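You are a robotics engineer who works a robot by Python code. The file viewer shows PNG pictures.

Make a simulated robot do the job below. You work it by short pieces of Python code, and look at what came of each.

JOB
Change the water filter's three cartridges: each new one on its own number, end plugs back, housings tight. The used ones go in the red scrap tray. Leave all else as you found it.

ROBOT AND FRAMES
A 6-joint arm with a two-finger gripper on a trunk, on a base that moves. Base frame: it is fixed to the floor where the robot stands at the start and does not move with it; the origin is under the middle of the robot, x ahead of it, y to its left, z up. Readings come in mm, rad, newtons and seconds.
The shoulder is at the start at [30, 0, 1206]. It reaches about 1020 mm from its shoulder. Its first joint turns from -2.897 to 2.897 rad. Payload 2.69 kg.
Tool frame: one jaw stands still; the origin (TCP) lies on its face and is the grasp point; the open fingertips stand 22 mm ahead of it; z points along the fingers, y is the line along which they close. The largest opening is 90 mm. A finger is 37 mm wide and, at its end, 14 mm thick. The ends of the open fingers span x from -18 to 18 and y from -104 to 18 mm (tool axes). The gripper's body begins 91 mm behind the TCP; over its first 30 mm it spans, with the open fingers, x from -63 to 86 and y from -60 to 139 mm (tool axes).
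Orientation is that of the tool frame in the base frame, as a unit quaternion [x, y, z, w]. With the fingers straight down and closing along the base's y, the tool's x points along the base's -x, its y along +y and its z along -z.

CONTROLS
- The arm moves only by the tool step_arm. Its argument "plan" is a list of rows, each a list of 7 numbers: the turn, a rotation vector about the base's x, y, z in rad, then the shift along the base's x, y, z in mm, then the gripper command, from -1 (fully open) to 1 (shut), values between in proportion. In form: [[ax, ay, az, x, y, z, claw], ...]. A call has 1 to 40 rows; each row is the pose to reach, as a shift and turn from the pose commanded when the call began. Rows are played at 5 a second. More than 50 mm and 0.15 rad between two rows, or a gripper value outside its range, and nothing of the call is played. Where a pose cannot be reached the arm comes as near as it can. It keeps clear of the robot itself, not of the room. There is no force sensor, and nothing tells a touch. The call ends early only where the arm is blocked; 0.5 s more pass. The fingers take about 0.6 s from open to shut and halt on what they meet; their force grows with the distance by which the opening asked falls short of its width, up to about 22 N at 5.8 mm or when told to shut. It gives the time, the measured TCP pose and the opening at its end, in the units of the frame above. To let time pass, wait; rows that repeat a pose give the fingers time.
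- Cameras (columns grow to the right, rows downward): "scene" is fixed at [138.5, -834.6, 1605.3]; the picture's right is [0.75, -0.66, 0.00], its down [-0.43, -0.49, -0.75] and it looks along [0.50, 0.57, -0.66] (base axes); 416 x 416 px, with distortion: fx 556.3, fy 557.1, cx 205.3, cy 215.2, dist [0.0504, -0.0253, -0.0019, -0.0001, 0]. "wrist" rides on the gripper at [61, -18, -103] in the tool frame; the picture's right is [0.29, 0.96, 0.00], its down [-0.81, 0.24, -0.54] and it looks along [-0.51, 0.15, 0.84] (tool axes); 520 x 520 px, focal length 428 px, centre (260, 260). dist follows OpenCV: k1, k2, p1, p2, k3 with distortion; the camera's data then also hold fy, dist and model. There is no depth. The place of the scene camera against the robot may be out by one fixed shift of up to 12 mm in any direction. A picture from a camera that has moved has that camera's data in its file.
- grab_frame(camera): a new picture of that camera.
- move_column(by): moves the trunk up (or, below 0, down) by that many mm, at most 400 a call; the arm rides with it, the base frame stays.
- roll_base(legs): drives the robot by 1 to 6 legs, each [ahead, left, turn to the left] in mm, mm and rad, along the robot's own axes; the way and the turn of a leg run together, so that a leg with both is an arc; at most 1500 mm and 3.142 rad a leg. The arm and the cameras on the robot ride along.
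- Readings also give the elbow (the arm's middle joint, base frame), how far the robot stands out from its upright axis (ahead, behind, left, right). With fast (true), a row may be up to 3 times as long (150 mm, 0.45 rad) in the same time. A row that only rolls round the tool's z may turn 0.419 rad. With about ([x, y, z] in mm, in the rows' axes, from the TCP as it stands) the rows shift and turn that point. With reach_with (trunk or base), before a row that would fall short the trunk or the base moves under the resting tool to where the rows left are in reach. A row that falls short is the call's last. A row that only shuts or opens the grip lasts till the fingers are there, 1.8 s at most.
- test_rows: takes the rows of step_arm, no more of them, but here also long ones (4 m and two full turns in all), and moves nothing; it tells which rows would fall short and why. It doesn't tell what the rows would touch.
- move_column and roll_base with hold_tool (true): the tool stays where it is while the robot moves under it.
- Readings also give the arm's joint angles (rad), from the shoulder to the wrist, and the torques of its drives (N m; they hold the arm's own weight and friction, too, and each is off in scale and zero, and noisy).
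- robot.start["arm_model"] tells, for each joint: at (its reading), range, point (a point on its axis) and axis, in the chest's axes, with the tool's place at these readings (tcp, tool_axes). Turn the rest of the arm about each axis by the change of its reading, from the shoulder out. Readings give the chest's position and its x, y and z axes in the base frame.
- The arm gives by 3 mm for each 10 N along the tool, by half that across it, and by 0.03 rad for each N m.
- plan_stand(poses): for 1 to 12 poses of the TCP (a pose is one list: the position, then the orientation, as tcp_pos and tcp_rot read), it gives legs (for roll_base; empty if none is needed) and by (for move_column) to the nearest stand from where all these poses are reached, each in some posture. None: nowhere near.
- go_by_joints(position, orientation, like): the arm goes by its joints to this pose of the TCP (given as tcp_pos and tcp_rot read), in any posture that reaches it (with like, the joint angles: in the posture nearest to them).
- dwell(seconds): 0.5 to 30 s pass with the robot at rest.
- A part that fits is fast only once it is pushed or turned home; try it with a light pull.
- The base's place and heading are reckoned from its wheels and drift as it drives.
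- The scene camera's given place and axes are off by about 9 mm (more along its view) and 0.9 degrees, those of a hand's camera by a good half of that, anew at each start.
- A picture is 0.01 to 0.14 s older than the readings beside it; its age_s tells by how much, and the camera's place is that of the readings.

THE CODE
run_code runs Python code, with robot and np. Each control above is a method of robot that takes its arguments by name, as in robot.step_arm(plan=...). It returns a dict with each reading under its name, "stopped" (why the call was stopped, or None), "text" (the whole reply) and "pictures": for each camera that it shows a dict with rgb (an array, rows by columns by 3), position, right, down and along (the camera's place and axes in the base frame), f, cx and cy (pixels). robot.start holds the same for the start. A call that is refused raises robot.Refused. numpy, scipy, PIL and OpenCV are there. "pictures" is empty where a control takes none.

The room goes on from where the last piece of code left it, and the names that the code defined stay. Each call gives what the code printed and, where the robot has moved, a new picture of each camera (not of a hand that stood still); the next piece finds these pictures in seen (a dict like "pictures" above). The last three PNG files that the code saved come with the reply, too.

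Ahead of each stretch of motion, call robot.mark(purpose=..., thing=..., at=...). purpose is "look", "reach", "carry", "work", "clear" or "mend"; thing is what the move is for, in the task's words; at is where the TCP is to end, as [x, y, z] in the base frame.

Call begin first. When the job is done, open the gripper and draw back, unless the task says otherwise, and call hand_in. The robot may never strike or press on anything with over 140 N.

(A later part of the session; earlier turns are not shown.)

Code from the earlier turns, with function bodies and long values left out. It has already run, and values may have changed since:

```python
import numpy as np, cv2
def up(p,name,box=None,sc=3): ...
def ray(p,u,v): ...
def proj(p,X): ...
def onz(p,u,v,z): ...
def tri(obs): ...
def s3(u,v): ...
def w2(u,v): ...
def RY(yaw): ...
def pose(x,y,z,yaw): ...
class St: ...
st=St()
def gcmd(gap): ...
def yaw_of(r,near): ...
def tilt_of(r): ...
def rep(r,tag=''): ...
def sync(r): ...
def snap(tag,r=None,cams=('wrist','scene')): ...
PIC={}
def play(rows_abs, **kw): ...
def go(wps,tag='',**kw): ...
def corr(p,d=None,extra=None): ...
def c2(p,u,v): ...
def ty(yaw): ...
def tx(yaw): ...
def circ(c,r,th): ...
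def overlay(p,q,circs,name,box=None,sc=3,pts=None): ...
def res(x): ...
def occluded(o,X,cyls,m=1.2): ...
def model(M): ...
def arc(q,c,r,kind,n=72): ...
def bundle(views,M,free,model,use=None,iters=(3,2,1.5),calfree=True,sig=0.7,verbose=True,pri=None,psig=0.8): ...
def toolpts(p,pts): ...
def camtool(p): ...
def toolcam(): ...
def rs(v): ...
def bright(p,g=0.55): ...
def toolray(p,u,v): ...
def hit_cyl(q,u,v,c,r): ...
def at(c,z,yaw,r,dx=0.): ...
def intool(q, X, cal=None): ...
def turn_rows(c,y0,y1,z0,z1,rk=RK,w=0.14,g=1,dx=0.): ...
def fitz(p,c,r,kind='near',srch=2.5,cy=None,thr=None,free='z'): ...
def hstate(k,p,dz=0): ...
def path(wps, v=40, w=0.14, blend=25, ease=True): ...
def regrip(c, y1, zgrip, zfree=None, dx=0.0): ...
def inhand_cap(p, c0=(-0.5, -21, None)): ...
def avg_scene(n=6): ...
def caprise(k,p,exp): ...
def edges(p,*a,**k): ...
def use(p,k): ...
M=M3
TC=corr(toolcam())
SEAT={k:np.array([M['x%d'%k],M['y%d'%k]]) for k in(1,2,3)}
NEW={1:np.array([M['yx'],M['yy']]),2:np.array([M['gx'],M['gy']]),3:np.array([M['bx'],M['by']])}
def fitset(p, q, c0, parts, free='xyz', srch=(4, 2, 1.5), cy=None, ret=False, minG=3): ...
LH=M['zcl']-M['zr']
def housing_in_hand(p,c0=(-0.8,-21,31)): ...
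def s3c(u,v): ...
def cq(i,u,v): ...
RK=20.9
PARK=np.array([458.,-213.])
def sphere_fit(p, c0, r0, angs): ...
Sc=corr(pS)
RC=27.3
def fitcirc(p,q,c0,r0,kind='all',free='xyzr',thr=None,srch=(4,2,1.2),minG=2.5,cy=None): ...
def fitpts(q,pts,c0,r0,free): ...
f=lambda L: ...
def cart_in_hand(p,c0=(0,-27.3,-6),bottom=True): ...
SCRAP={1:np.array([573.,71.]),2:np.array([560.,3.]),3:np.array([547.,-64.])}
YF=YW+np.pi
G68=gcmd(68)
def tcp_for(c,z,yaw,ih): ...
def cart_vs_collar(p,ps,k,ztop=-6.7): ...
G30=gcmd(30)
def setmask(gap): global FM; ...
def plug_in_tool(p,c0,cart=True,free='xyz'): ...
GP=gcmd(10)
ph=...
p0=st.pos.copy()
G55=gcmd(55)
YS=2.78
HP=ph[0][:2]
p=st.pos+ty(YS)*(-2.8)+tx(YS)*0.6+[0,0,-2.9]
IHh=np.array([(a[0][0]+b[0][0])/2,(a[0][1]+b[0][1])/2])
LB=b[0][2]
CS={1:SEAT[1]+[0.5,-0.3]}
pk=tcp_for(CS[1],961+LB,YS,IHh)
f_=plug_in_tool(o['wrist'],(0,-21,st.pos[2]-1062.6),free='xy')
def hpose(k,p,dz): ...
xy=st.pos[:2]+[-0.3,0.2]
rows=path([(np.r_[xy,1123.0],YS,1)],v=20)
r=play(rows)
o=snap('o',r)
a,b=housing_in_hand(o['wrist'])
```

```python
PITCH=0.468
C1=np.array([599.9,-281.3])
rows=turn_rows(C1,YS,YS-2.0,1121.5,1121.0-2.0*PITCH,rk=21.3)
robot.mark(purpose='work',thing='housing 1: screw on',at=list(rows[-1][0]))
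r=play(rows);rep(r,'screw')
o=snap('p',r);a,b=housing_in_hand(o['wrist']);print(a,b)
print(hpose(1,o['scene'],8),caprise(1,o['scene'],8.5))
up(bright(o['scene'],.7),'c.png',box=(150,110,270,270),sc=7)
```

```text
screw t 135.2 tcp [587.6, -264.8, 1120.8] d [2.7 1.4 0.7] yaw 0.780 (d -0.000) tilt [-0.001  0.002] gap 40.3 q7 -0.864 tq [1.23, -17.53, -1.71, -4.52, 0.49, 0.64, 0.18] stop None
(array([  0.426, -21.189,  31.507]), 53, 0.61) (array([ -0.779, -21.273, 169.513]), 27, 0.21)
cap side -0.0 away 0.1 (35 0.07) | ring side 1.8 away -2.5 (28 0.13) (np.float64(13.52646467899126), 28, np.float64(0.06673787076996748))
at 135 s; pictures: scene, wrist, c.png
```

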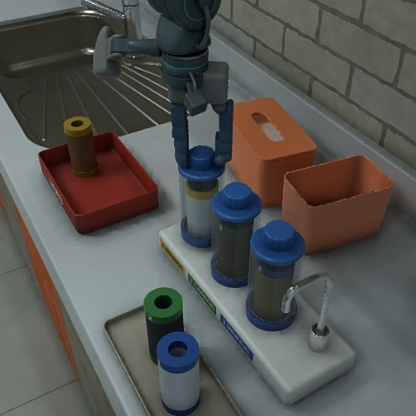

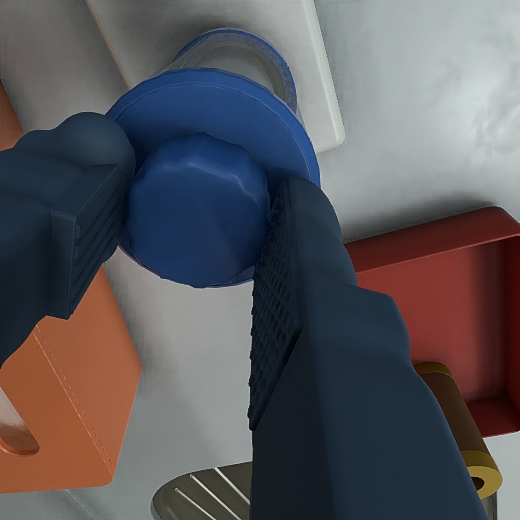

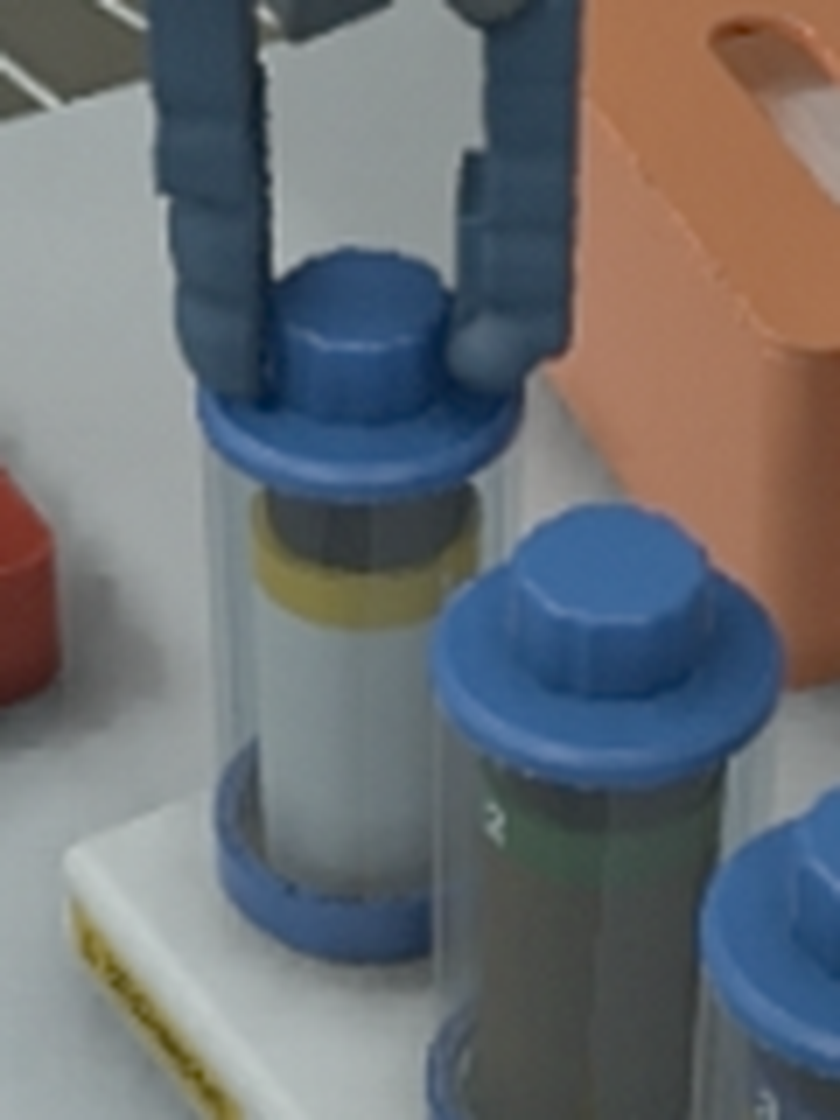

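```python
def rise(k,p,exp):
    a=fitcirc(p,Sc,(*SEAT[k],M['zcl']+exp+CAP0[k]),M['rcap'],'near',free='z',thr=(-0.9,0.5),srch=(1.5,1.0))
    return round(a[0][2]-M['zcl']-CAP0[k],2),a[1],a[2]
CAP0={1:0,2:0,3:0}
for k in (1,2,3): CAP0[k]=np.mean([rise(k,PIC[t]['scene'],0.3)[0] for t in '0AB'])
print(CAP0,[rise(1,PIC[t]['scene'],e) for t,e in (('H',2.7),('M',5.4),('S',8.1),('p',8))])
C1=np.array([600.4,-281.3]);ZT=1112.7;YE=-3.05
h=8.06
def stroke(k,c,y1,h,bias,tag,rk=RK,what='screw on',w=0.14):
    # turn from the present yaw to y1; h = height of the housing over its tight place
    y0=st.yaw;h1=h+(y1-y0)*0.4775
    rows=turn_rows(c,y0,y1,ZT+h+bias*0.6,ZT+h1+bias,rk=rk,w=w)
    robot.mark(purpose='work',thing='housing %d: %s'%(k,what),at=list(rows[-1][0]))
    r=play(rows);rep(r,tag);o=snap(tag,r)
    m=rise(k,o['scene'],h1);print('   expected %.2f'%h1,'seen',m)
    return h1,m[0],r
h,m,r=stroke(1,C1,YE,h,-0.8,'q',rk=21.2)
assert abs(h-m)<0.8
for tag in ('r','s'):
    robot.mark(purpose='work',thing='housing 1: take a new grip to screw further',at=list(at(C1,ZT+h,YE+5.76,RK)))
    r=regrip(C1,YE+5.76,ZT+h-0.3);assert 39<r['finger_gap']<42
    h,m,r=stroke(1,C1,YE,h,-0.8,tag)
    assert abs(h-m)<0.8
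up(bright(PIC['s']['wrist'],.8),'b.png',box=(0,0,400,400),sc=2.5);up(bright(PIC['s']['scene'],.7),'c.png',box=(150,110,270,270),sc=7)
```

```text
{1: np.float64(0.4566666666666666), 2: np.float64(0.013333333333333334), 3: np.float64(0.02)} [(np.float64(2.54), 26, 0.08), (np.float64(5.48), 27, 0.07), (np.float64(8.14), 27, 0.07), (np.float64(8.18), 25, 0.09)]
q t 141.3 tcp [602.0, -302.0, 1119.8] d [-0.3  0.4  1.7] yaw -3.050 (d 0.000) tilt [ 0.002 -0.002] gap 40.3 q7 2.906 tq [0.4, -18.24, -1.34, -7.34, 0.11, -0.25, 0.21] stop None
   expected 6.23 seen (np.float64(6.33), 27, 0.11)
regrip t 149.4 tcp [591.8, -299.8, 1118.6] d [ 0.1  0.5 -0. ] yaw 2.714 (d 0.004) tilt [-0.004  0.001] gap 40.4 q7 -2.854 tq [-0.02, -19.66, -1.48, -8.2, 0.29, -0.17, 0.11] stop None
r t 158.8 tcp [603.7, -301.3, 1114.0] d [ 1.4  0.8 -1.4] yaw -3.048 (d 0.002) tilt [ 0.    -0.004] gap 40.4 q7 2.909 tq [1.71, -20.85, -2.17, -7.7, 0.02, -0.13, 0.25] stop None
   expected 3.48 seen (np.float64(3.66), 27, 0.09)
regrip t 166.1 tcp [592.1, -299.3, 1117.1] d [0.4 1.  1.2] yaw 2.708 (d -0.002) tilt [-0.002  0.   ] gap 40.3 q7 -2.85 tq [1.32, -18.96, -1.54, -6.79, -0.01, 0.02, 0.13] stop None
s t 175.4 tcp [604.0, -301.5, 1114.3] d [1.7 0.6 1.7] yaw -3.050 (d 0.000) tilt [ 0.    -0.004] gap 40.3 q7 2.909 tq [1.09, -19.21, -1.66, -7.11, 0.18, 0.1, 0.21] stop None
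   expected 0.73 seen (np.float64(0.83), 27, 0.07)
at 175 s; pictures: scene, wrist, b.png, c.png
```

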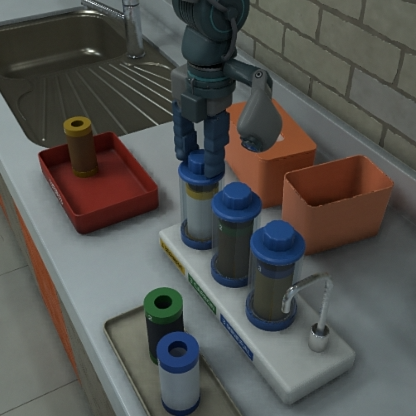

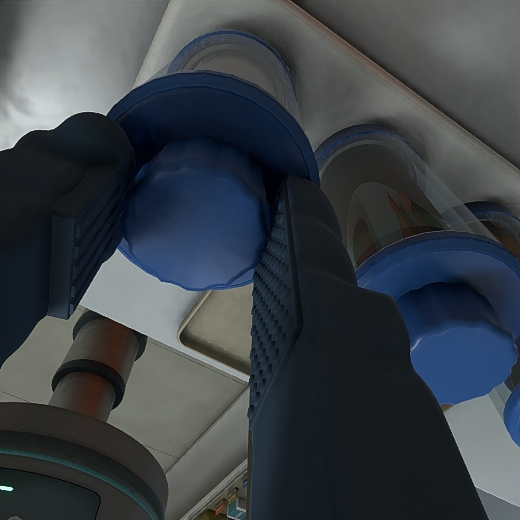

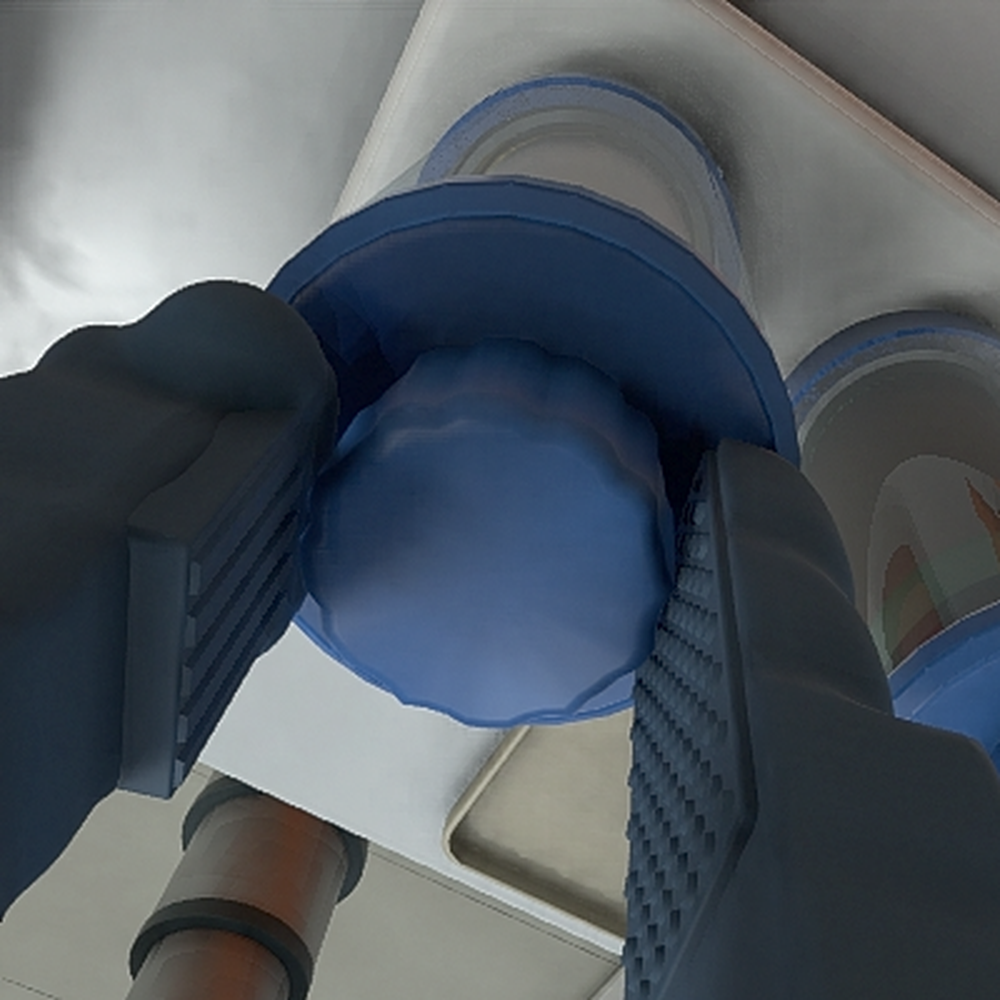

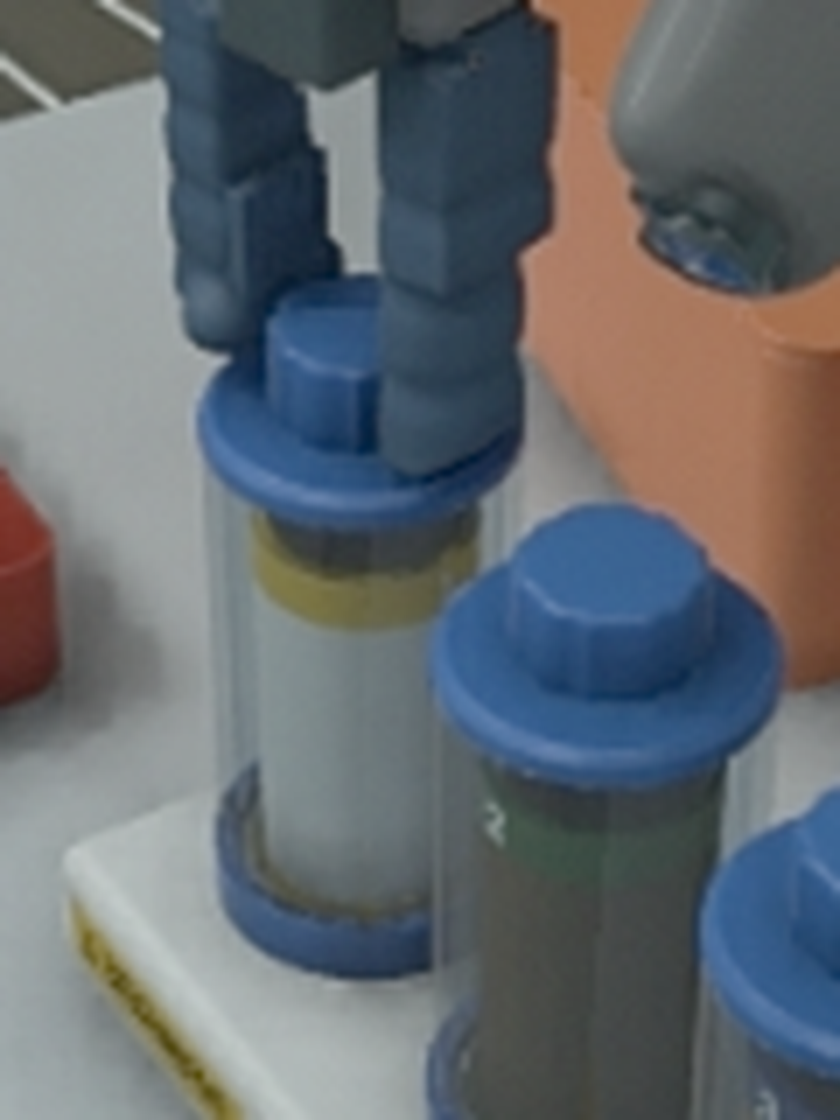

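```python
robot.mark(purpose='work',thing='housing 1: take a new grip to tighten',at=list(at(C1,ZT+h,YE+2.6,RK)))
r=regrip(C1,YE+2.6,ZT+h-0.3);assert 39<r['finger_gap']<42
o=snap('t0',r);ya=st.yaw
h,m,r=stroke(1,C1,ya-1.35,h,-0.5,'t1',what='tighten')
tags=['t0','t1']
for i in range(6):
    y1=st.yaw-0.15
    r=play([(at(C1,ZT-0.5,y1,RK),y1,1)]);rep(r,'%.2f'%(ya-y1));t='t%d'%(i+2);o=snap(t,r);tags.append(t)
    print('    ',rise(1,o['scene'],0.1))
    if abs(r['joint torques'][6]-0.15)>0.55: break
ims=[PIC[t]['wrist']['rgb'][120:310,105:295] for t in tags]
while len(ims)%4: ims.append(ims[-1]*0)
up(bright(dict(rgb=np.vstack([np.hstack(ims[i:i+4]) for i in range(0,len(ims),4)])),.7),'a.png',sc=2)
```

```text
regrip t 180.1 tcp [609.4, -261.6, 1114.7] d [-0.1  0.9  1.6] yaw -0.450 (d 0.000) tilt [0. 0.] gap 40.5 q7 0.379 tq [0.41, -18.78, -2.01, -7.92, 0.42, -0.29, 0.07] stop None
t1 t 182.8 tcp [620.7, -284.5, 1113.7] d [-0.1  1.5  1.4] yaw -1.795 (d 0.005) tilt [0.001 0.006] gap 40.5 q7 1.674 tq [1.68, -19.08, -1.45, -5.65, -0.16, -0.11, 0.27] stop None
   expected 0.09 seen (np.float64(0.08), 24, 0.07)
1.50 t 183.3 tcp [619.8, -287.3, 1113.1] d [-0.   1.7  0.9] yaw -1.946 (d 0.004) tilt [0.002 0.001] gap 40.5 q7 1.827 tq [2.36, -18.98, -1.09, -7.92, -0.34, -0.18, 0.42] stop None
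     (np.float64(0.13), 26, 0.11)
1.65 t 184.0 tcp [617.9, -291.4, 1112.6] d [-0.5  0.5  0.4] yaw -2.094 (d 0.006) tilt [0.011 0.004] gap 40.5 q7 1.965 tq [0.91, -18.55, -1.62, -7.4, 0.13, -0.26, 0.32] stop None
     (np.float64(0.19), 23, 0.07)
1.80 t 184.6 tcp [617.4, -294.2, 1111.5] d [ 0.7  0.2 -0.7] yaw -2.230 (d 0.020) tilt [ 0.009 -0.   ] gap 40.7 q7 2.1 tq [0.67, -19.24, -1.62, -7.12, 0.4, -0.14, 0.51] stop None
     (np.float64(0.19), 23, 0.06)
1.95 t 185.2 tcp [614.9, -296.3, 1113.5] d [0.4 0.4 1.3] yaw -2.388 (d 0.012) tilt [0.004 0.002] gap 40.7 q7 2.253 tq [1.88, -19.49, -1.7, -6.98, 0.16, 0.04, 0.39] stop None
     (np.float64(0.12), 22, 0.06)
2.10 t 185.8 tcp [611.1, -297.6, 1111.8] d [-1.   1.  -0.4] yaw -2.537 (d 0.013) tilt [ 0.001 -0.002] gap 40.5 q7 2.402 tq [1.91, -20.3, -1.98, -8.18, 0.24, -0.07, 0.59] stop None
     (np.float64(0.11), 22, 0.06)
2.25 t 186.4 tcp [608.3, -300.2, 1113.3] d [-1.  -0.   1.1] yaw -2.692 (d 0.008) tilt [ 0.007 -0.004] gap 40.7 q7 2.555 tq [2.02, -18.44, -2.28, -7.37, 0.15, -0.03, 0.36] stop None
     (np.float64(0.14), 23, 0.08)
at 186 s; pictures: scene, wrist, a.png
```

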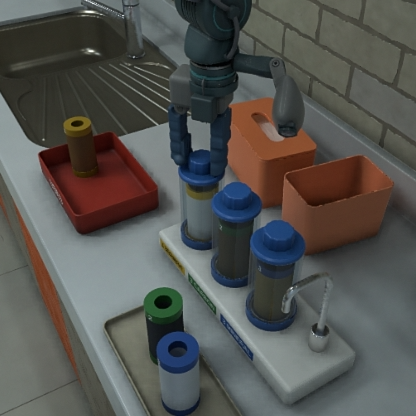

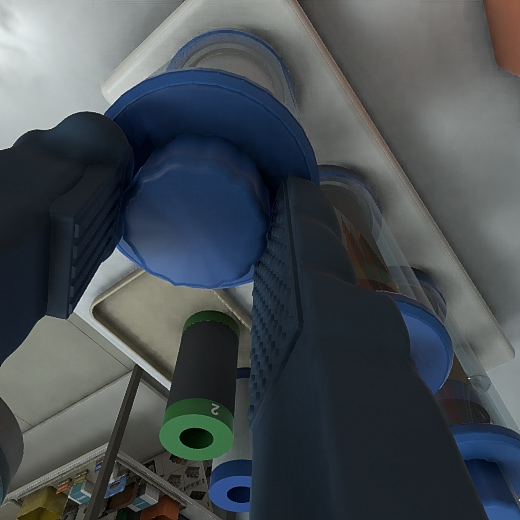

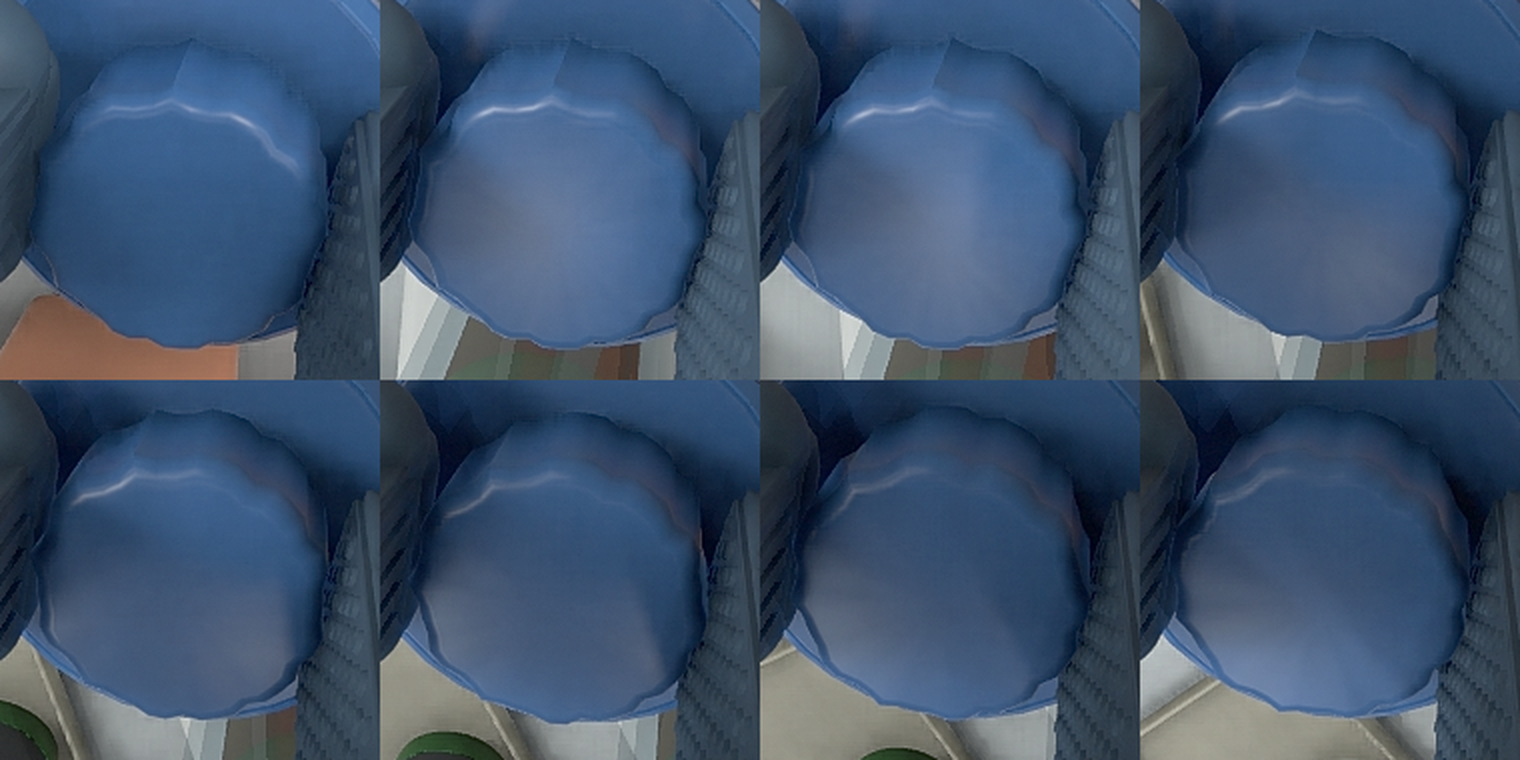

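```python
YLO={2:-3.24,3:-3.40};YHI={2:2.60,3:2.44}
CC={2:SEAT[2]+[0.2,-0.6],3:SEAT[3]+[0.2,-0.6]}
def to_knob(k,kprev,tag):
    y=st.yaw;p0=st.pos.copy();c=CC[k];y1=YLO[k]
    robot.mark(purpose='clear',thing='housing %d'%kprev,at=list(p0+ty(y)*4+[0,0,35]))
    play([(p0+[0,0,0.5],y,G55),(p0+ty(y)*3+[0,0,3],y,G55)])
    robot.mark(purpose='reach',thing='housing %d'%k,at=list(at(c,ZT,y1,RK)))
    r=go([(p0+ty(y)*4+[0,0,44],y,G55),(at(c,1156,y1,26),y1,G55),(at(c,1120,y1,25.5),y1,G55),(at(c,1114.5,y1,RK+2),y1,G55)],'knob',v=28,blend=[15,15,3])
    o=snap(tag,r);a,b=housing_in_hand(o['wrist'],(0,-23,33));print(a,b)
    return a[0],o
a,o=to_knob(2,1,'u')
print(rise(1,o['scene'],0.1))
up(bright(o['wrist'],.8),'b.png',box=(0,0,400,400),sc=2.5)
```

```text
knob t 189.6 tcp [581.7, -404.3, 1114.2] d [-0.3 -1.4 -0.3] yaw -3.242 (d -0.002) tilt [-0.002  0.   ] gap 54.8 q7 2.918 tq [0.1, -19.6, -1.9, -6.98, 0.12, -0.01, 0.07] stop None
(array([ -1.079, -24.141,  33.782]), 72, 0.48) (array([ -2.26 , -25.03 , 171.788]), 30, 0.14)
(np.float64(0.04), 25, 0.08)
at 190 s; pictures: scene, wrist, b.png
```

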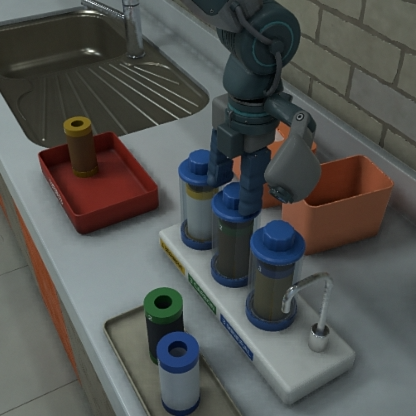

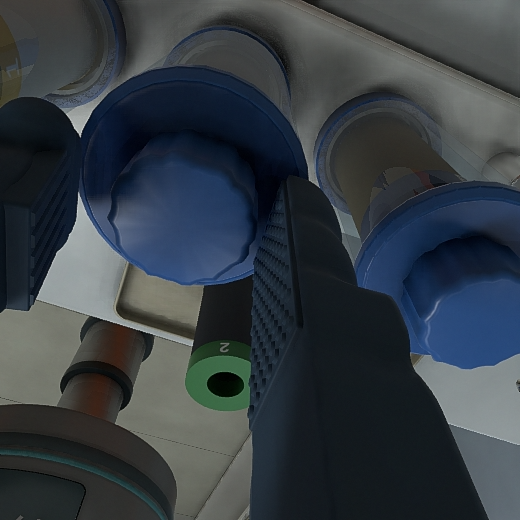

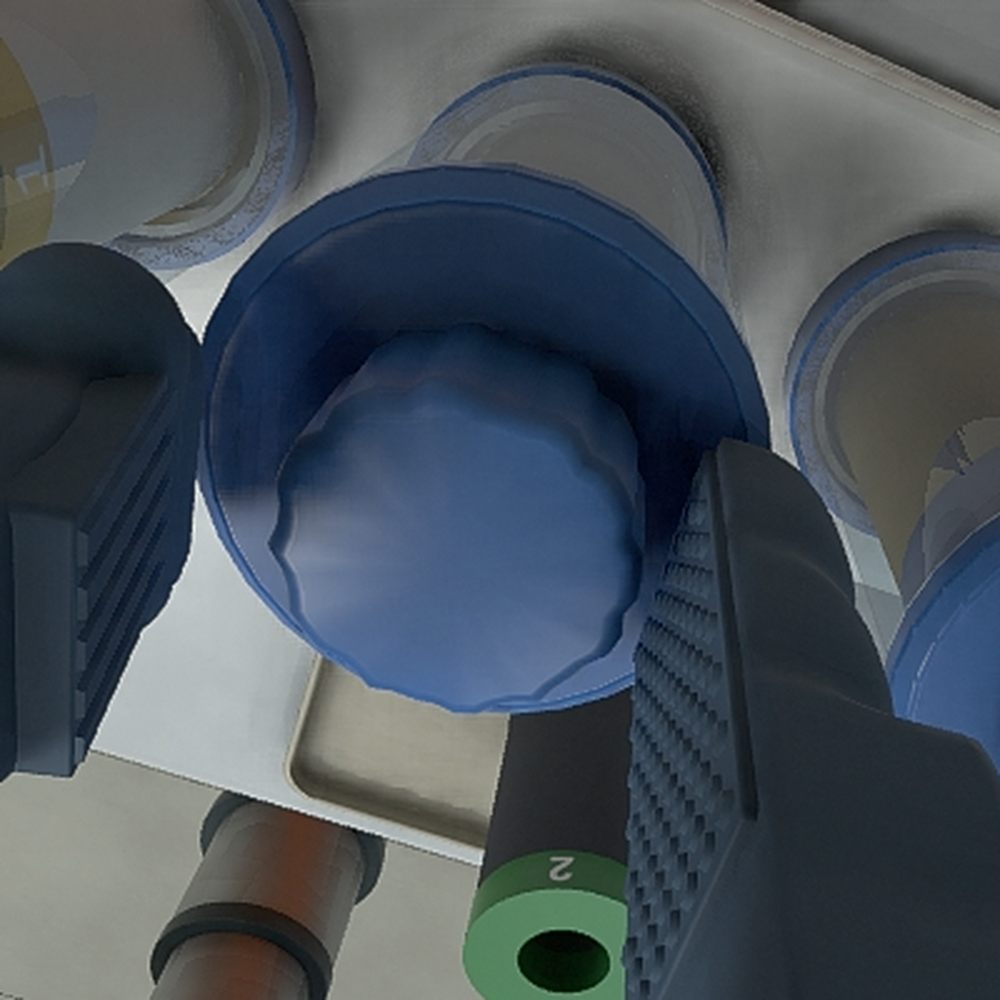

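```python
ZT=1112.4
def unscrew(k,c,pre):
    y0=st.yaw;p=at(c,ZT,y0,RK)
    r=play([(p,y0,gcmd(46)),(p,y0,1),(p,y0,1)]);rep(r,'grip');assert 39<r['finger_gap']<42
    h=0.;tot=YHI[k]-y0
    h,m,r=stroke(k,c,YHI[k],h,0.3,pre+'1',what='unscrew',w=0.147);assert abs(h-m)<0.7
    back=(19.15-tot)/3
    for i in range(3):
        y1=YHI[k]-back
        robot.mark(purpose='work',thing='housing %d: take a new grip to unscrew further'%k,at=list(at(c,ZT+h,y1,RK)))
        r=regrip(c,y1,ZT+h-0.2);assert 39<r['finger_gap']<42
        h,m,r=stroke(k,c,YHI[k],h,0.3 if i<2 else 2.8,pre+str(i+2),what='unscrew',w=0.147)
        if i<2: assert abs(h-m)<0.7
    o=PIC[pre+'4'];print(hpose(k,o['scene'],h+1.8));a,b=housing_in_hand(o['wrist']);print(a,b)
    return o,a[0],b[0]
CC[2]=np.array([584.0,-379.5])
o,a,b=unscrew(2,CC[2],'v')
up(bright(o['scene'],.7),'c.png',box=(180,140,300,300),sc=7)
```

```text
grip t 190.6 tcp [581.8, -400.6, 1112.5] d [-0.1 -0.3  0.1] yaw -3.242 (d -0.002) tilt [-0.002  0.   ] gap 41.0 q7 2.922 tq [2.22, -18.68, -1.69, -7.76, -0.23, -0.05, 0.23] stop None
v1 t 199.8 tcp [574.0, -398.4, 1115.8] d [ 0.8 -1.   0.3] yaw 2.601 (d 0.001) tilt [-0.004  0.001] gap 40.5 q7 -2.916 tq [0.85, -20.34, -1.29, -6.88, 0.24, -0.02, 0.24] stop None
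   expected 2.79 seen (np.float64(3.12), 27, 0.16)
regrip t 205.8 tcp [604.3, -384.2, 1115.4] d [0.1 0.8 0.4] yaw -1.837 (d -0.001) tilt [-0.001  0.002] gap 40.4 q7 1.555 tq [-0.14, -19.73, -1.55, -8.49, 0.4, -0.59, 0.18] stop None
v2 t 212.5 tcp [574.3, -397.3, 1118.1] d [1.1 0.1 0.5] yaw 2.601 (d 0.001) tilt [-0.005  0.004] gap 40.4 q7 -2.918 tq [1.75, -19.21, -1.94, -8.18, -0.15, -0.34, 0.19] stop None
   expected 4.91 seen (np.float64(5.21), 27, 0.17)
regrip t 219.3 tcp [603.6, -385.1, 1119.0] d [-0.6 -0.1  1.9] yaw -1.837 (d -0.001) tilt [ 0.001 -0.002] gap 40.5 q7 1.56 tq [0.26, -18.98, -1.57, -6.51, 0.35, 0.09, 0.16] stop None
v3 t 226.1 tcp [574.9, -398.1, 1121.5] d [ 1.7 -0.7  1.8] yaw 2.601 (d 0.001) tilt [-0.003 -0.003] gap 40.5 q7 -2.911 tq [0.02, -17.85, -1.55, -5.79, 0.3, 0.5, 0.05] stop None
   expected 7.03 seen (np.float64(7.37), 27, 0.14)
regrip t 232.5 tcp [604.0, -383.4, 1119.9] d [-0.2  1.6  0.7] yaw -1.835 (d 0.002) tilt [ 0.006 -0.001] gap 40.5 q7 1.553 tq [0.14, -19.4, -2.13, -6.77, 0.24, 0.14, 0.16] stop None
v4 t 239.4 tcp [573.9, -397.1, 1124.7] d [0.7 0.3 0.4] yaw 2.601 (d 0.001) tilt [ 0.002 -0.001] gap 40.5 q7 -2.918 tq [0.82, -19.73, -1.85, -7.37, 0.11, 0.0, 0.18] stop None
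   expected 9.14 seen (np.float64(11.18), 27, 0.12)
cap side 0.6 away -0.3 (33 0.12) | ring side 1.6 away -0.2 (15 0.09)
(array([ -1.577, -21.344,  32.066]), 57, 0.44) (array([ -2.583, -21.928, 170.072]), 30, 0.14)
at 239 s; pictures: scene, wrist, c.png
```

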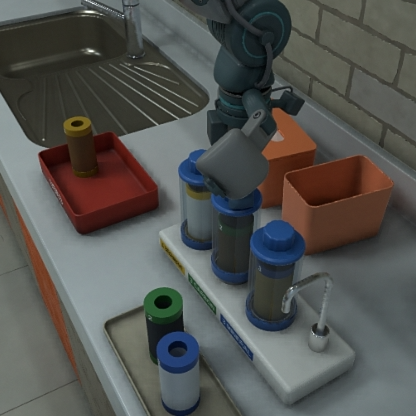

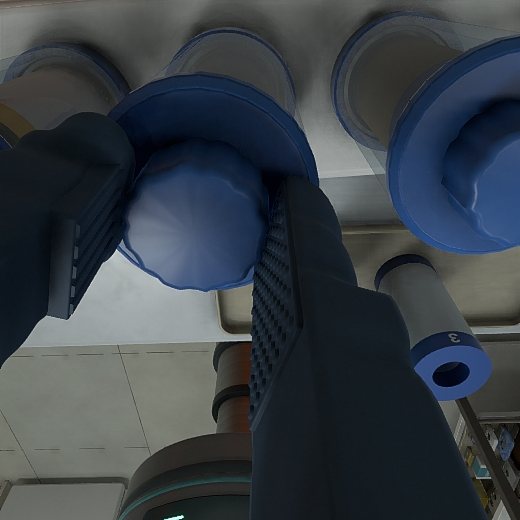

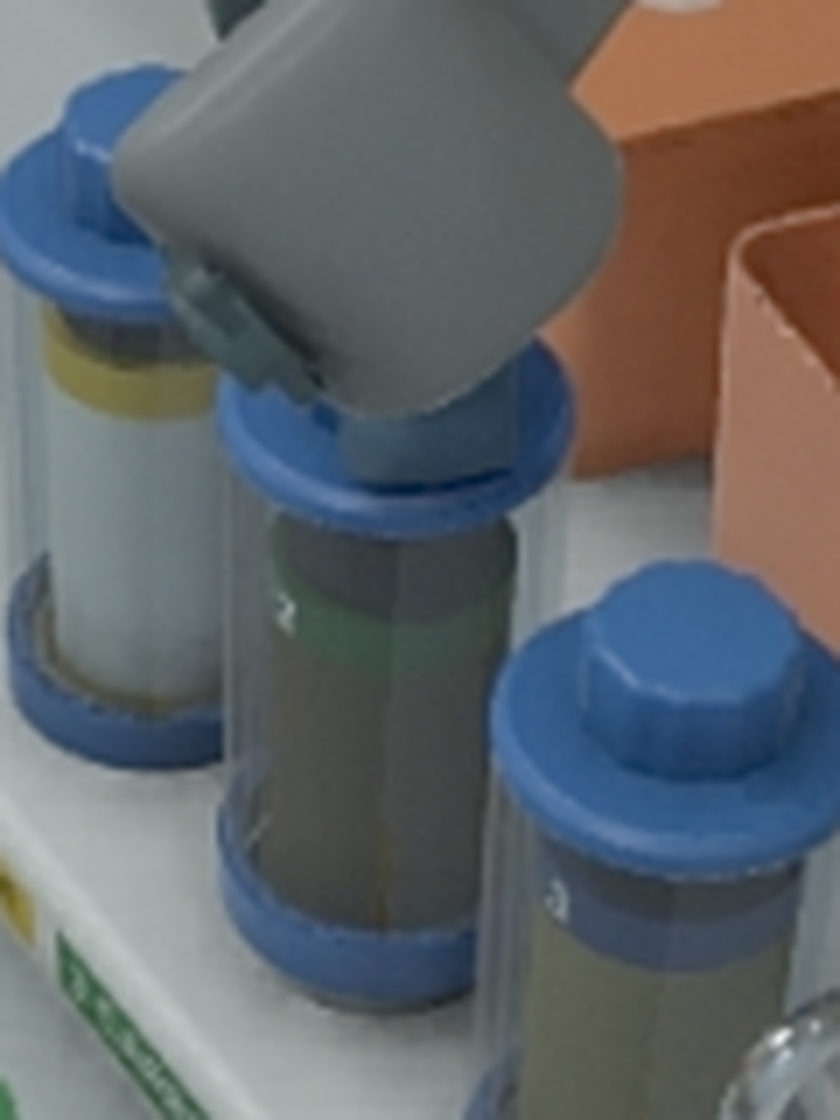

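```python
ZC=900.2
def park_housing(k,a,b,via,tag):
    y=st.yaw;ih=(a[:2]+b[:2])/2;LB=b[2]
    pk=tcp_for(PARK,ZC+LB-0.5,YF,ih)
    robot.mark(purpose='carry',thing='housing %d: lift it off and stand it on the counter'%k,at=list(pk))
    p0=tcp_for(CC[k],0,y,ih)[:2];ym=(y+YF)/2
    r=go([(np.r_[p0,1140],y,1),(np.r_[p0,1286],y,1),(tcp_for(via,1275,ym,ih),ym,1),(np.r_[pk[:2],1190],YF,1),(np.r_[pk[:2],1085],YF,1)]+[(pk,YF,1)],'park',v=34,blend=[4,22,50,50,5])
    o=snap(tag,r);a2,b2=housing_in_hand(o['wrist']);print(a2,b2)
    c=np.array(r['tcp_pos'][:2])*0.5+st.pos[:2]*0.5+(tx(YF)*a2[0][0]+ty(YF)*a2[0][1])[:2]
    print('parked at',c)
    return c,o
HP,o=park_housing(2,a,b,[490,-335],'w')
r=st.last
assert abs(r['tcp_pos'][2]-st.pos[2])<3
def to_old(k,via,tag):
    y=st.yaw;p0=st.pos.copy()
    robot.mark(purpose='clear',thing='housing %d'%k,at=list(p0+ty(y)*4+[0,0,45]))
    play([(p0+[0,0,-0.3],y,G68),(p0+ty(y)*2,y,G68)])
    c=SEAT[k]+[0.3,-0.4];pg=at(c,1052,YF,RC+1.2)
    robot.mark(purpose='reach',thing='used cartridge %d'%k,at=list(pg))
    r=go([(p0+ty(y)*4+[0,0,62],y,G68),(at(via,1140,YF,32),YF,G68),(at(c,1125,YF,32.5),YF,G68),(at(c,1058,YF,31),YF,G68),(pg,YF,G68)],'cart',v=34,blend=[22,50,18,4])
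    o=snap(tag,r);a=plug_in_tool(o['wrist'],(0,-28.5,-10));t=fitcirc(o['wrist'],TC,a[0]+[0,0,4],27,free='xy',thr=(-1.2,1.2),srch=(2,1.2));print(a,t)
    return t[0],o
t_,o=to_old(2,[495,-375],'x')
up(bright(o['wrist'],.7),'b.png',box=(0,0,400,400),sc=2.5)
```

```text
park t 244.3 tcp [437.2, -210.8, 1069.5] d [ 0.9  0.7 -0.3] yaw 1.409 (d 0.003) tilt [-0.004 -0.001] gap 40.5 q7 -1.388 tq [1.01, -14.13, -1.21, -4.94, 0.24, -0.16, 0.19] stop None
(array([ -1.496, -21.132,  31.771]), 66, 0.51) (array([ -0.208, -21.841, 169.777]), 26, 0.21)
parked at [ 457.85  -213.136]
cart t 249.0 tcp [558.4, -376.1, 1050.1] d [ 2.1 -0.8 -1.9] yaw 1.407 (d 0.000) tilt [0.002 0.001] gap 67.6 q7 -1.7 tq [0.55, -18.99, -1.39, -6.15, 0.12, -0.21, 0.15] stop None
(array([  0.448, -28.329, -11.086]), 39, 0.34) (array([  0.263, -28.732,  -7.086,  27.   ]), 8, 0.32)
at 249 s; pictures: scene, wrist, b.png
```

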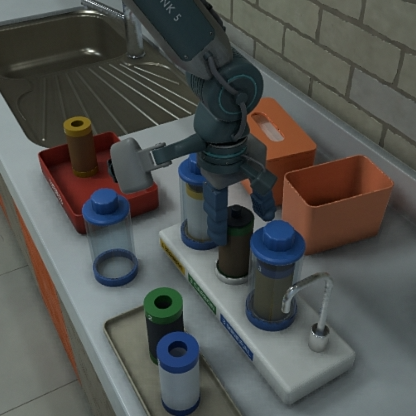

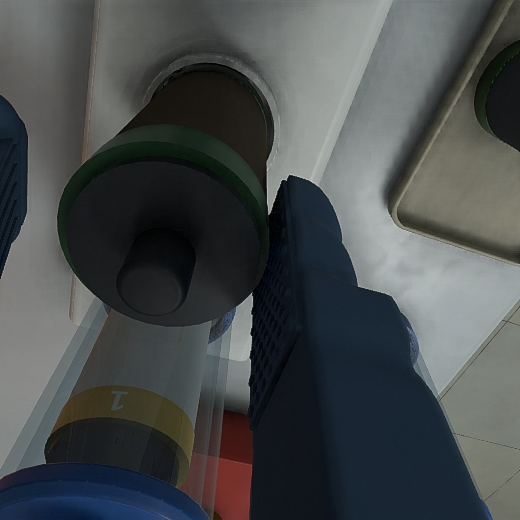

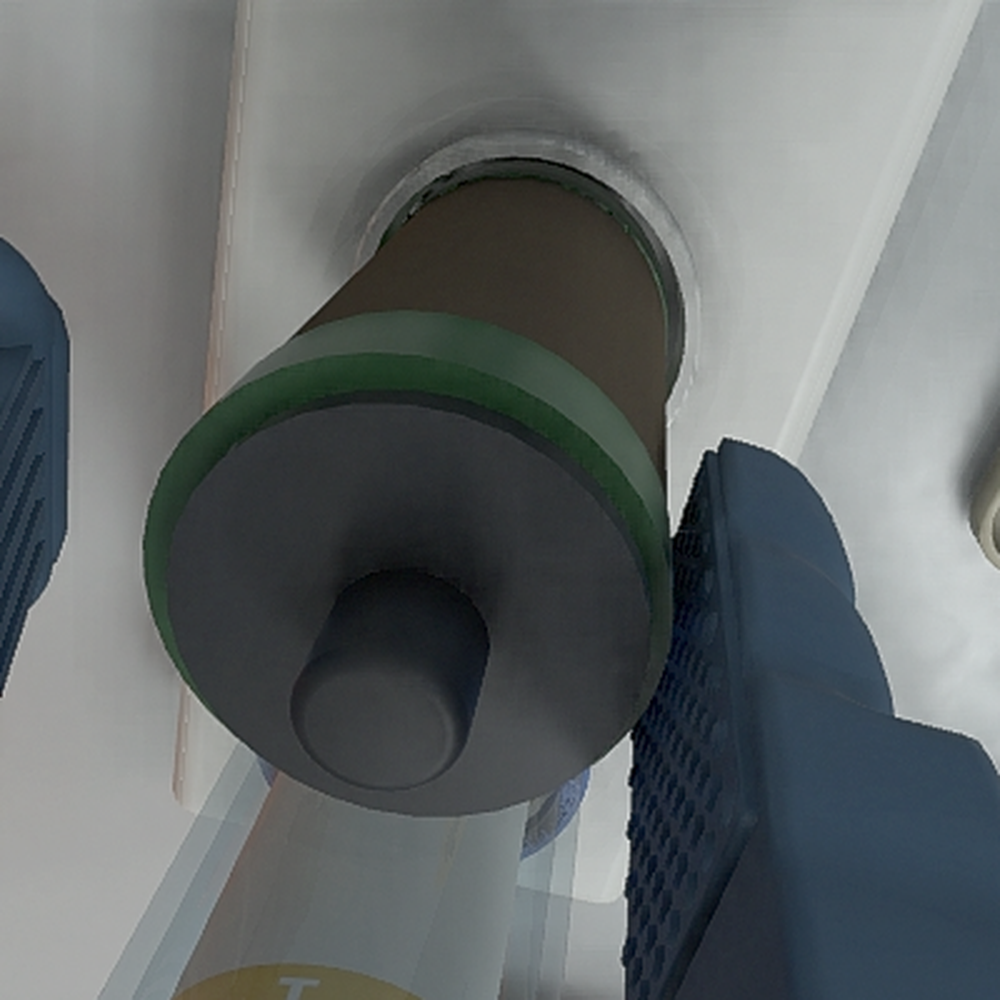

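```python
def old_to_scrap(k,dy,vias,tag):
    p=st.pos-ty(YF)*dy
    r=play([(p,YF,gcmd(58)),(p,YF,1),(p,YF,1)]);rep(r,'grip');assert 52<r['finger_gap']<56
    ih=np.array([-0.8,-27.1])
    pk=tcp_for(SCRAP[k],1013,YF,ih)
    robot.mark(purpose='carry',thing='used cartridge %d to the red scrap tray'%k,at=list(pk))
    w=[(np.r_[p[:2],1135],YF,1)]+[(tcp_for(v[:2],v[2],YF,ih),YF,1) for v in vias]+[(np.r_[pk[:2],1110],YF,1),(np.r_[pk[:2],1028],YF,1),(pk,YF,1)]
    r=go(w,'scrap',v=36,blend=[30]+[35]*len(vias)+[35,6])
    o=snap(tag,r);a=fitset(o['wrist'],TC,(-1,-27.2,-10.2),[(0,24,'far',None),(4,27,'near',None),(-15,7.7,'far',None)],free='xy',srch=(4,2,1.2),minG=1.5);print(a)
    c=np.array(r['tcp_pos'][:2])*0.5+st.pos[:2]*0.5+(tx(YF)*a[0][0]+ty(YF)*a[0][1])[:2];print('plug at',c)
    return c,o
PL,o=old_to_scrap(2,0.7,[(515,-345,1205),(518,-150,1205)],'y')
up(bright(o['wrist'],.7),'b.png',sc=2)
```

```text
grip t 250.2 tcp [558.8, -376.1, 1050.5] d [ 1.8 -0.7 -1.5] yaw 1.407 (d 0.000) tilt [0.003 0.003] gap 54.1 q7 -1.702 tq [1.22, -18.67, -2.6, -6.04, 0.26, -0.09, 0.07] stop None
scrap t 255.2 tcp [535.0, 8.6, 1012.5] d [ 1.9  2.  -0.5] yaw 1.405 (d -0.001) tilt [0.002 0.001] gap 54.1 q7 -0.986 tq [0.58, -20.27, -1.32, -6.11, 0.22, 0.0, 0.08] stop None
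(array([ -0.93 , -26.593, -10.2  ]), 118, 0.15)
plug at [560.454   4.19 ]
at 255 s; pictures: scene, wrist, b.png
```

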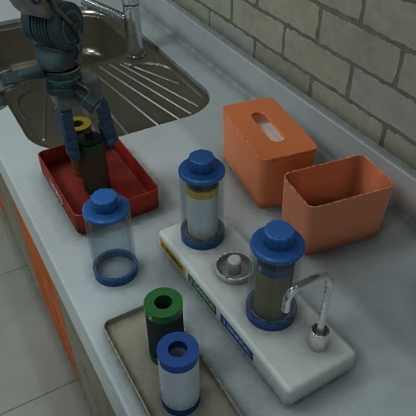

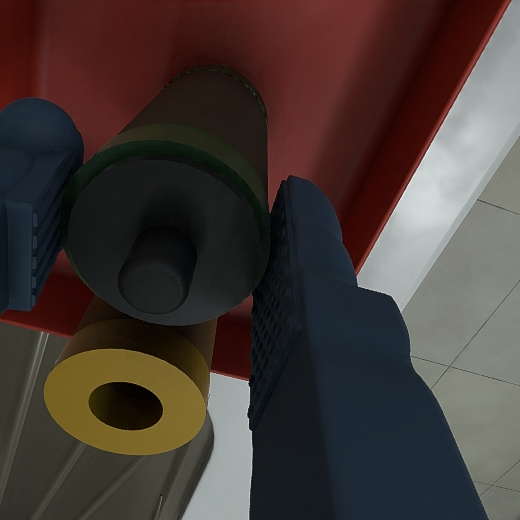

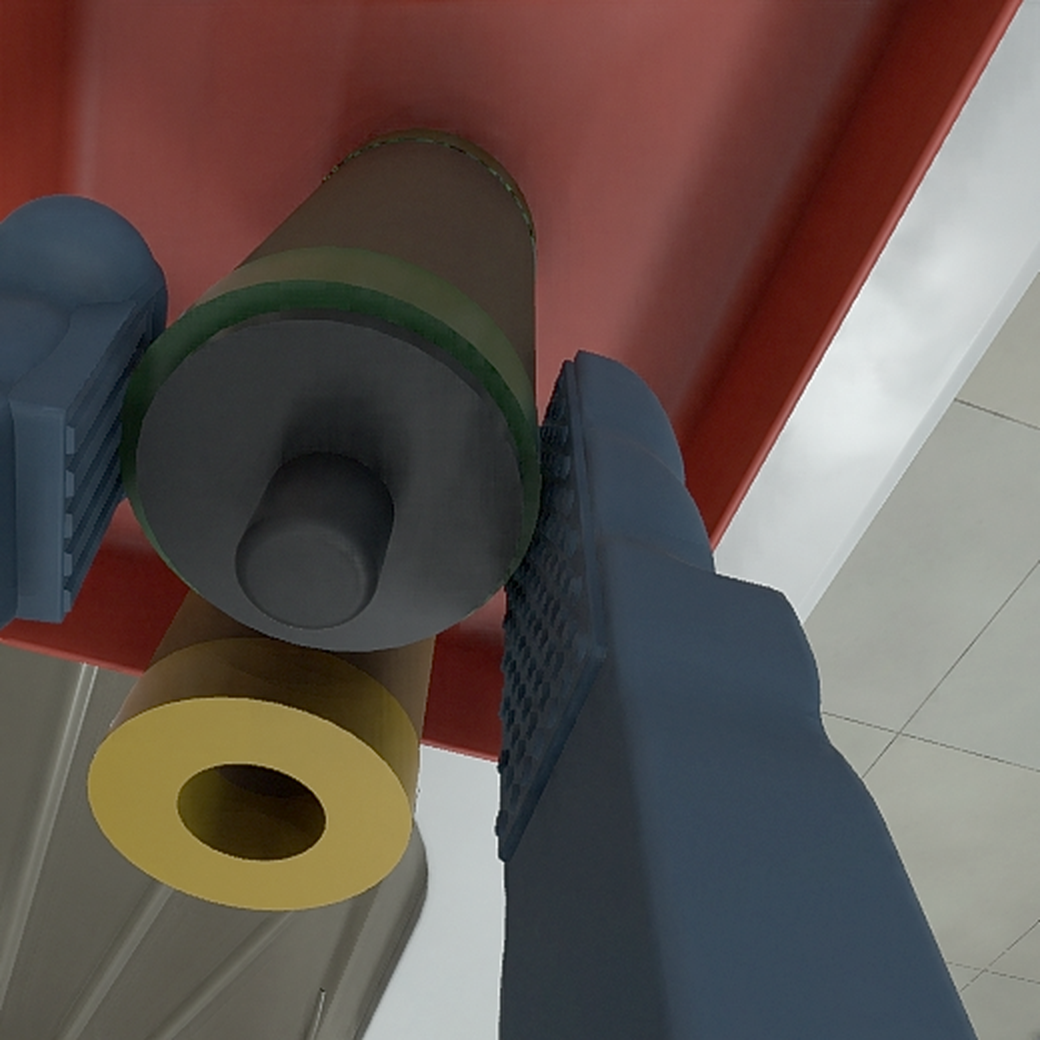

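```python
def to_new(k,tag):
    y=st.yaw;p0=st.pos.copy()
    robot.mark(purpose='clear',thing='used cartridge %d'%k,at=list(p0+ty(y)*4+[0,0,60]))
    play([(p0+[0,0,-0.5],y,G68),(p0+ty(y)*2+[0,0,-0.5],y,G68)])
    pg=at(NEW[k],1013,YF,RC+1.2)
    robot.mark(purpose='reach',thing='new cartridge %d'%k,at=list(pg))
    r=go([(p0+ty(y)*4+[0,0,85],y,G68),(np.array([485,-130,1120.]),YF,G68),(np.array([430,-290,1120.]),YF,G68),(at(NEW[k],1092,YF,32),YF,G68),(at(NEW[k],1020,YF,31),YF,G68),(pg,YF,G68)],'new',v=40,blend=[28,60,60,30,4])
    o=snap(tag,r)
    a=fitcirc(o['wrist'],TC,(0,-28.5,-6),27,free='xyz');print(a,fitcirc(o['wrist'],TC,(0,-28.5,-6),12.3,free='xyz'))
    up(bright(o['wrist'],.8),'b.png',sc=2)
    return a[0]
a=to_new(2,'z')
```

```text
new t 261.1 tcp [393.5, -406.3, 1013.0] d [ 2.4 -0.3 -0. ] yaw 1.405 (d -0.001) tilt [0.002 0.001] gap 67.8 q7 -1.89 tq [-0.17, -15.56, -1.4, -3.84, 0.23, -0.1, 0.08] stop None
(array([ -1.651, -27.178,  -6.45 ,  27.   ]), 101, 0.15) (array([ -0.893, -27.106,  -7.704,  12.3  ]), 120, 0.08)
at 261 s; pictures: scene, wrist, b.png
```

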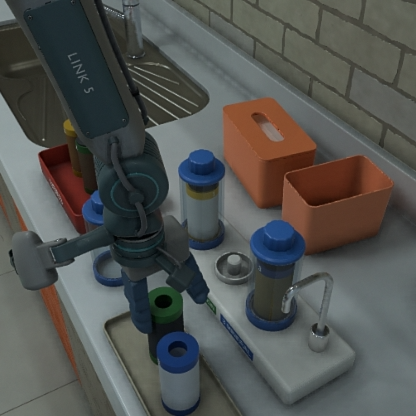

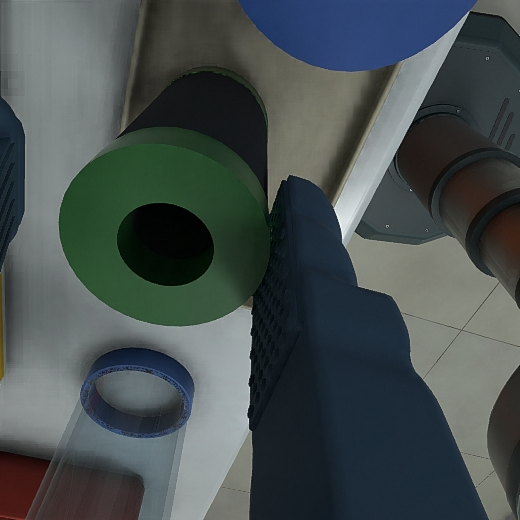

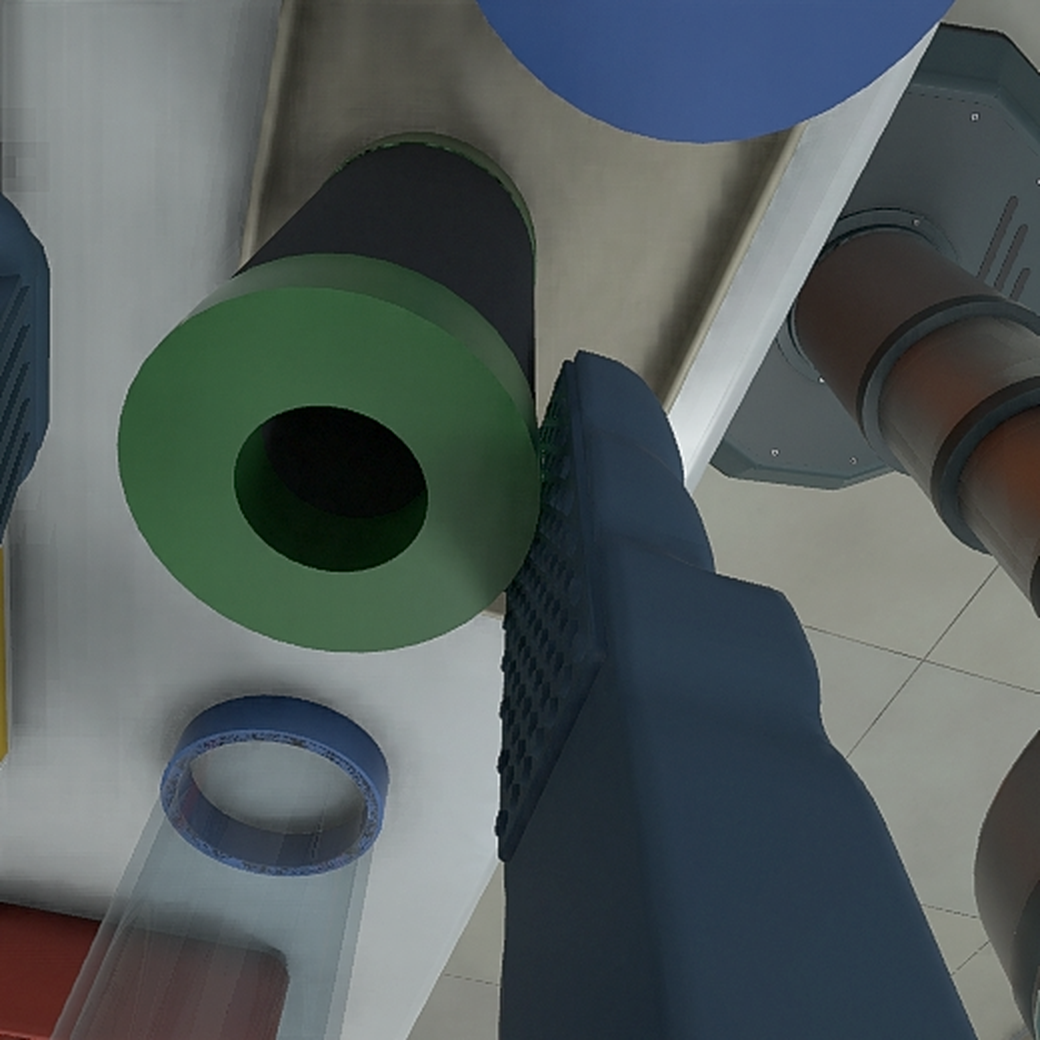

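```python
def new_to_hover(k,a,off,tag):
    p=st.pos-ty(YF)*max(0,-a[1]-27.1)
    r=play([(p,YF,gcmd(58)),(p,YF,1),(p,YF,1)]);rep(r,'grip');assert 52<r['finger_gap']<56
    o=snap(tag+'0',r);ih=fitcirc(o['wrist'],TC,(a[0],-27.1,a[2]),27,free='xyz',thr=(-1.3,1.3),minG=1.5);print(ih)
    IH=ih[0][:2]
    pk=tcp_for(SEAT[k]+off,1090,YF,IH)
    robot.mark(purpose='carry',thing='new cartridge %d to seat %d'%(k,k),at=list(np.r_[pk[:2],1051]))
    r=go([(np.r_[p[:2],1112],YF,1),(np.r_[pk[:2],1115],YF,1),(pk,YF,1)],'hover',v=32,blend=[45,16])
    o=snap(tag+'1',r)
    return cart_vs_collar(o['wrist'],o['scene'],k,ztop=ih[0][2])
t_,b_,c_=new_to_hover(2,a,np.array([-0.8,0]),'aa')
up(bright(PIC['aa1']['scene'],.7),'c.png',box=(180,160,300,300),sc=7)
```

```text
grip t 262.4 tcp [392.5, -405.3, 1013.2] d [1.3 0.7 0.2] yaw 1.407 (d 0.000) tilt [ 0.006 -0.001] gap 53.0 q7 -1.89 tq [0.23, -15.41, -1.74, -3.89, 0.18, 0.11, 0.13] stop None
(array([ -1.277, -26.791,  -5.84 ,  27.   ]), 32, 0.1)
hover t 265.0 tcp [558.7, -375.8, 1088.3] d [ 2.   0.6 -1.7] yaw 1.407 (d 0.000) tilt [0.    0.003] gap 53.0 q7 -1.7 tq [0.71, -19.04, -0.99, -6.18, 0.12, 0.06, 0.13] stop None
top (array([ -0.346, -26.827,  -8.54 ,  27.   ]), 25, 0.14) 
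foot (array([ -0.385, -26.755, 105.96 ,  27.   ]), 37, 0.12) 
collar (array([ -1.093, -26.302, 136.5  ,  29.2  ]), 41, 0.09) 
scene foot - seat [-2.078 -2.695] (31, 0.18)
at 265 s; pictures: scene, wrist, a.png, c.png
```

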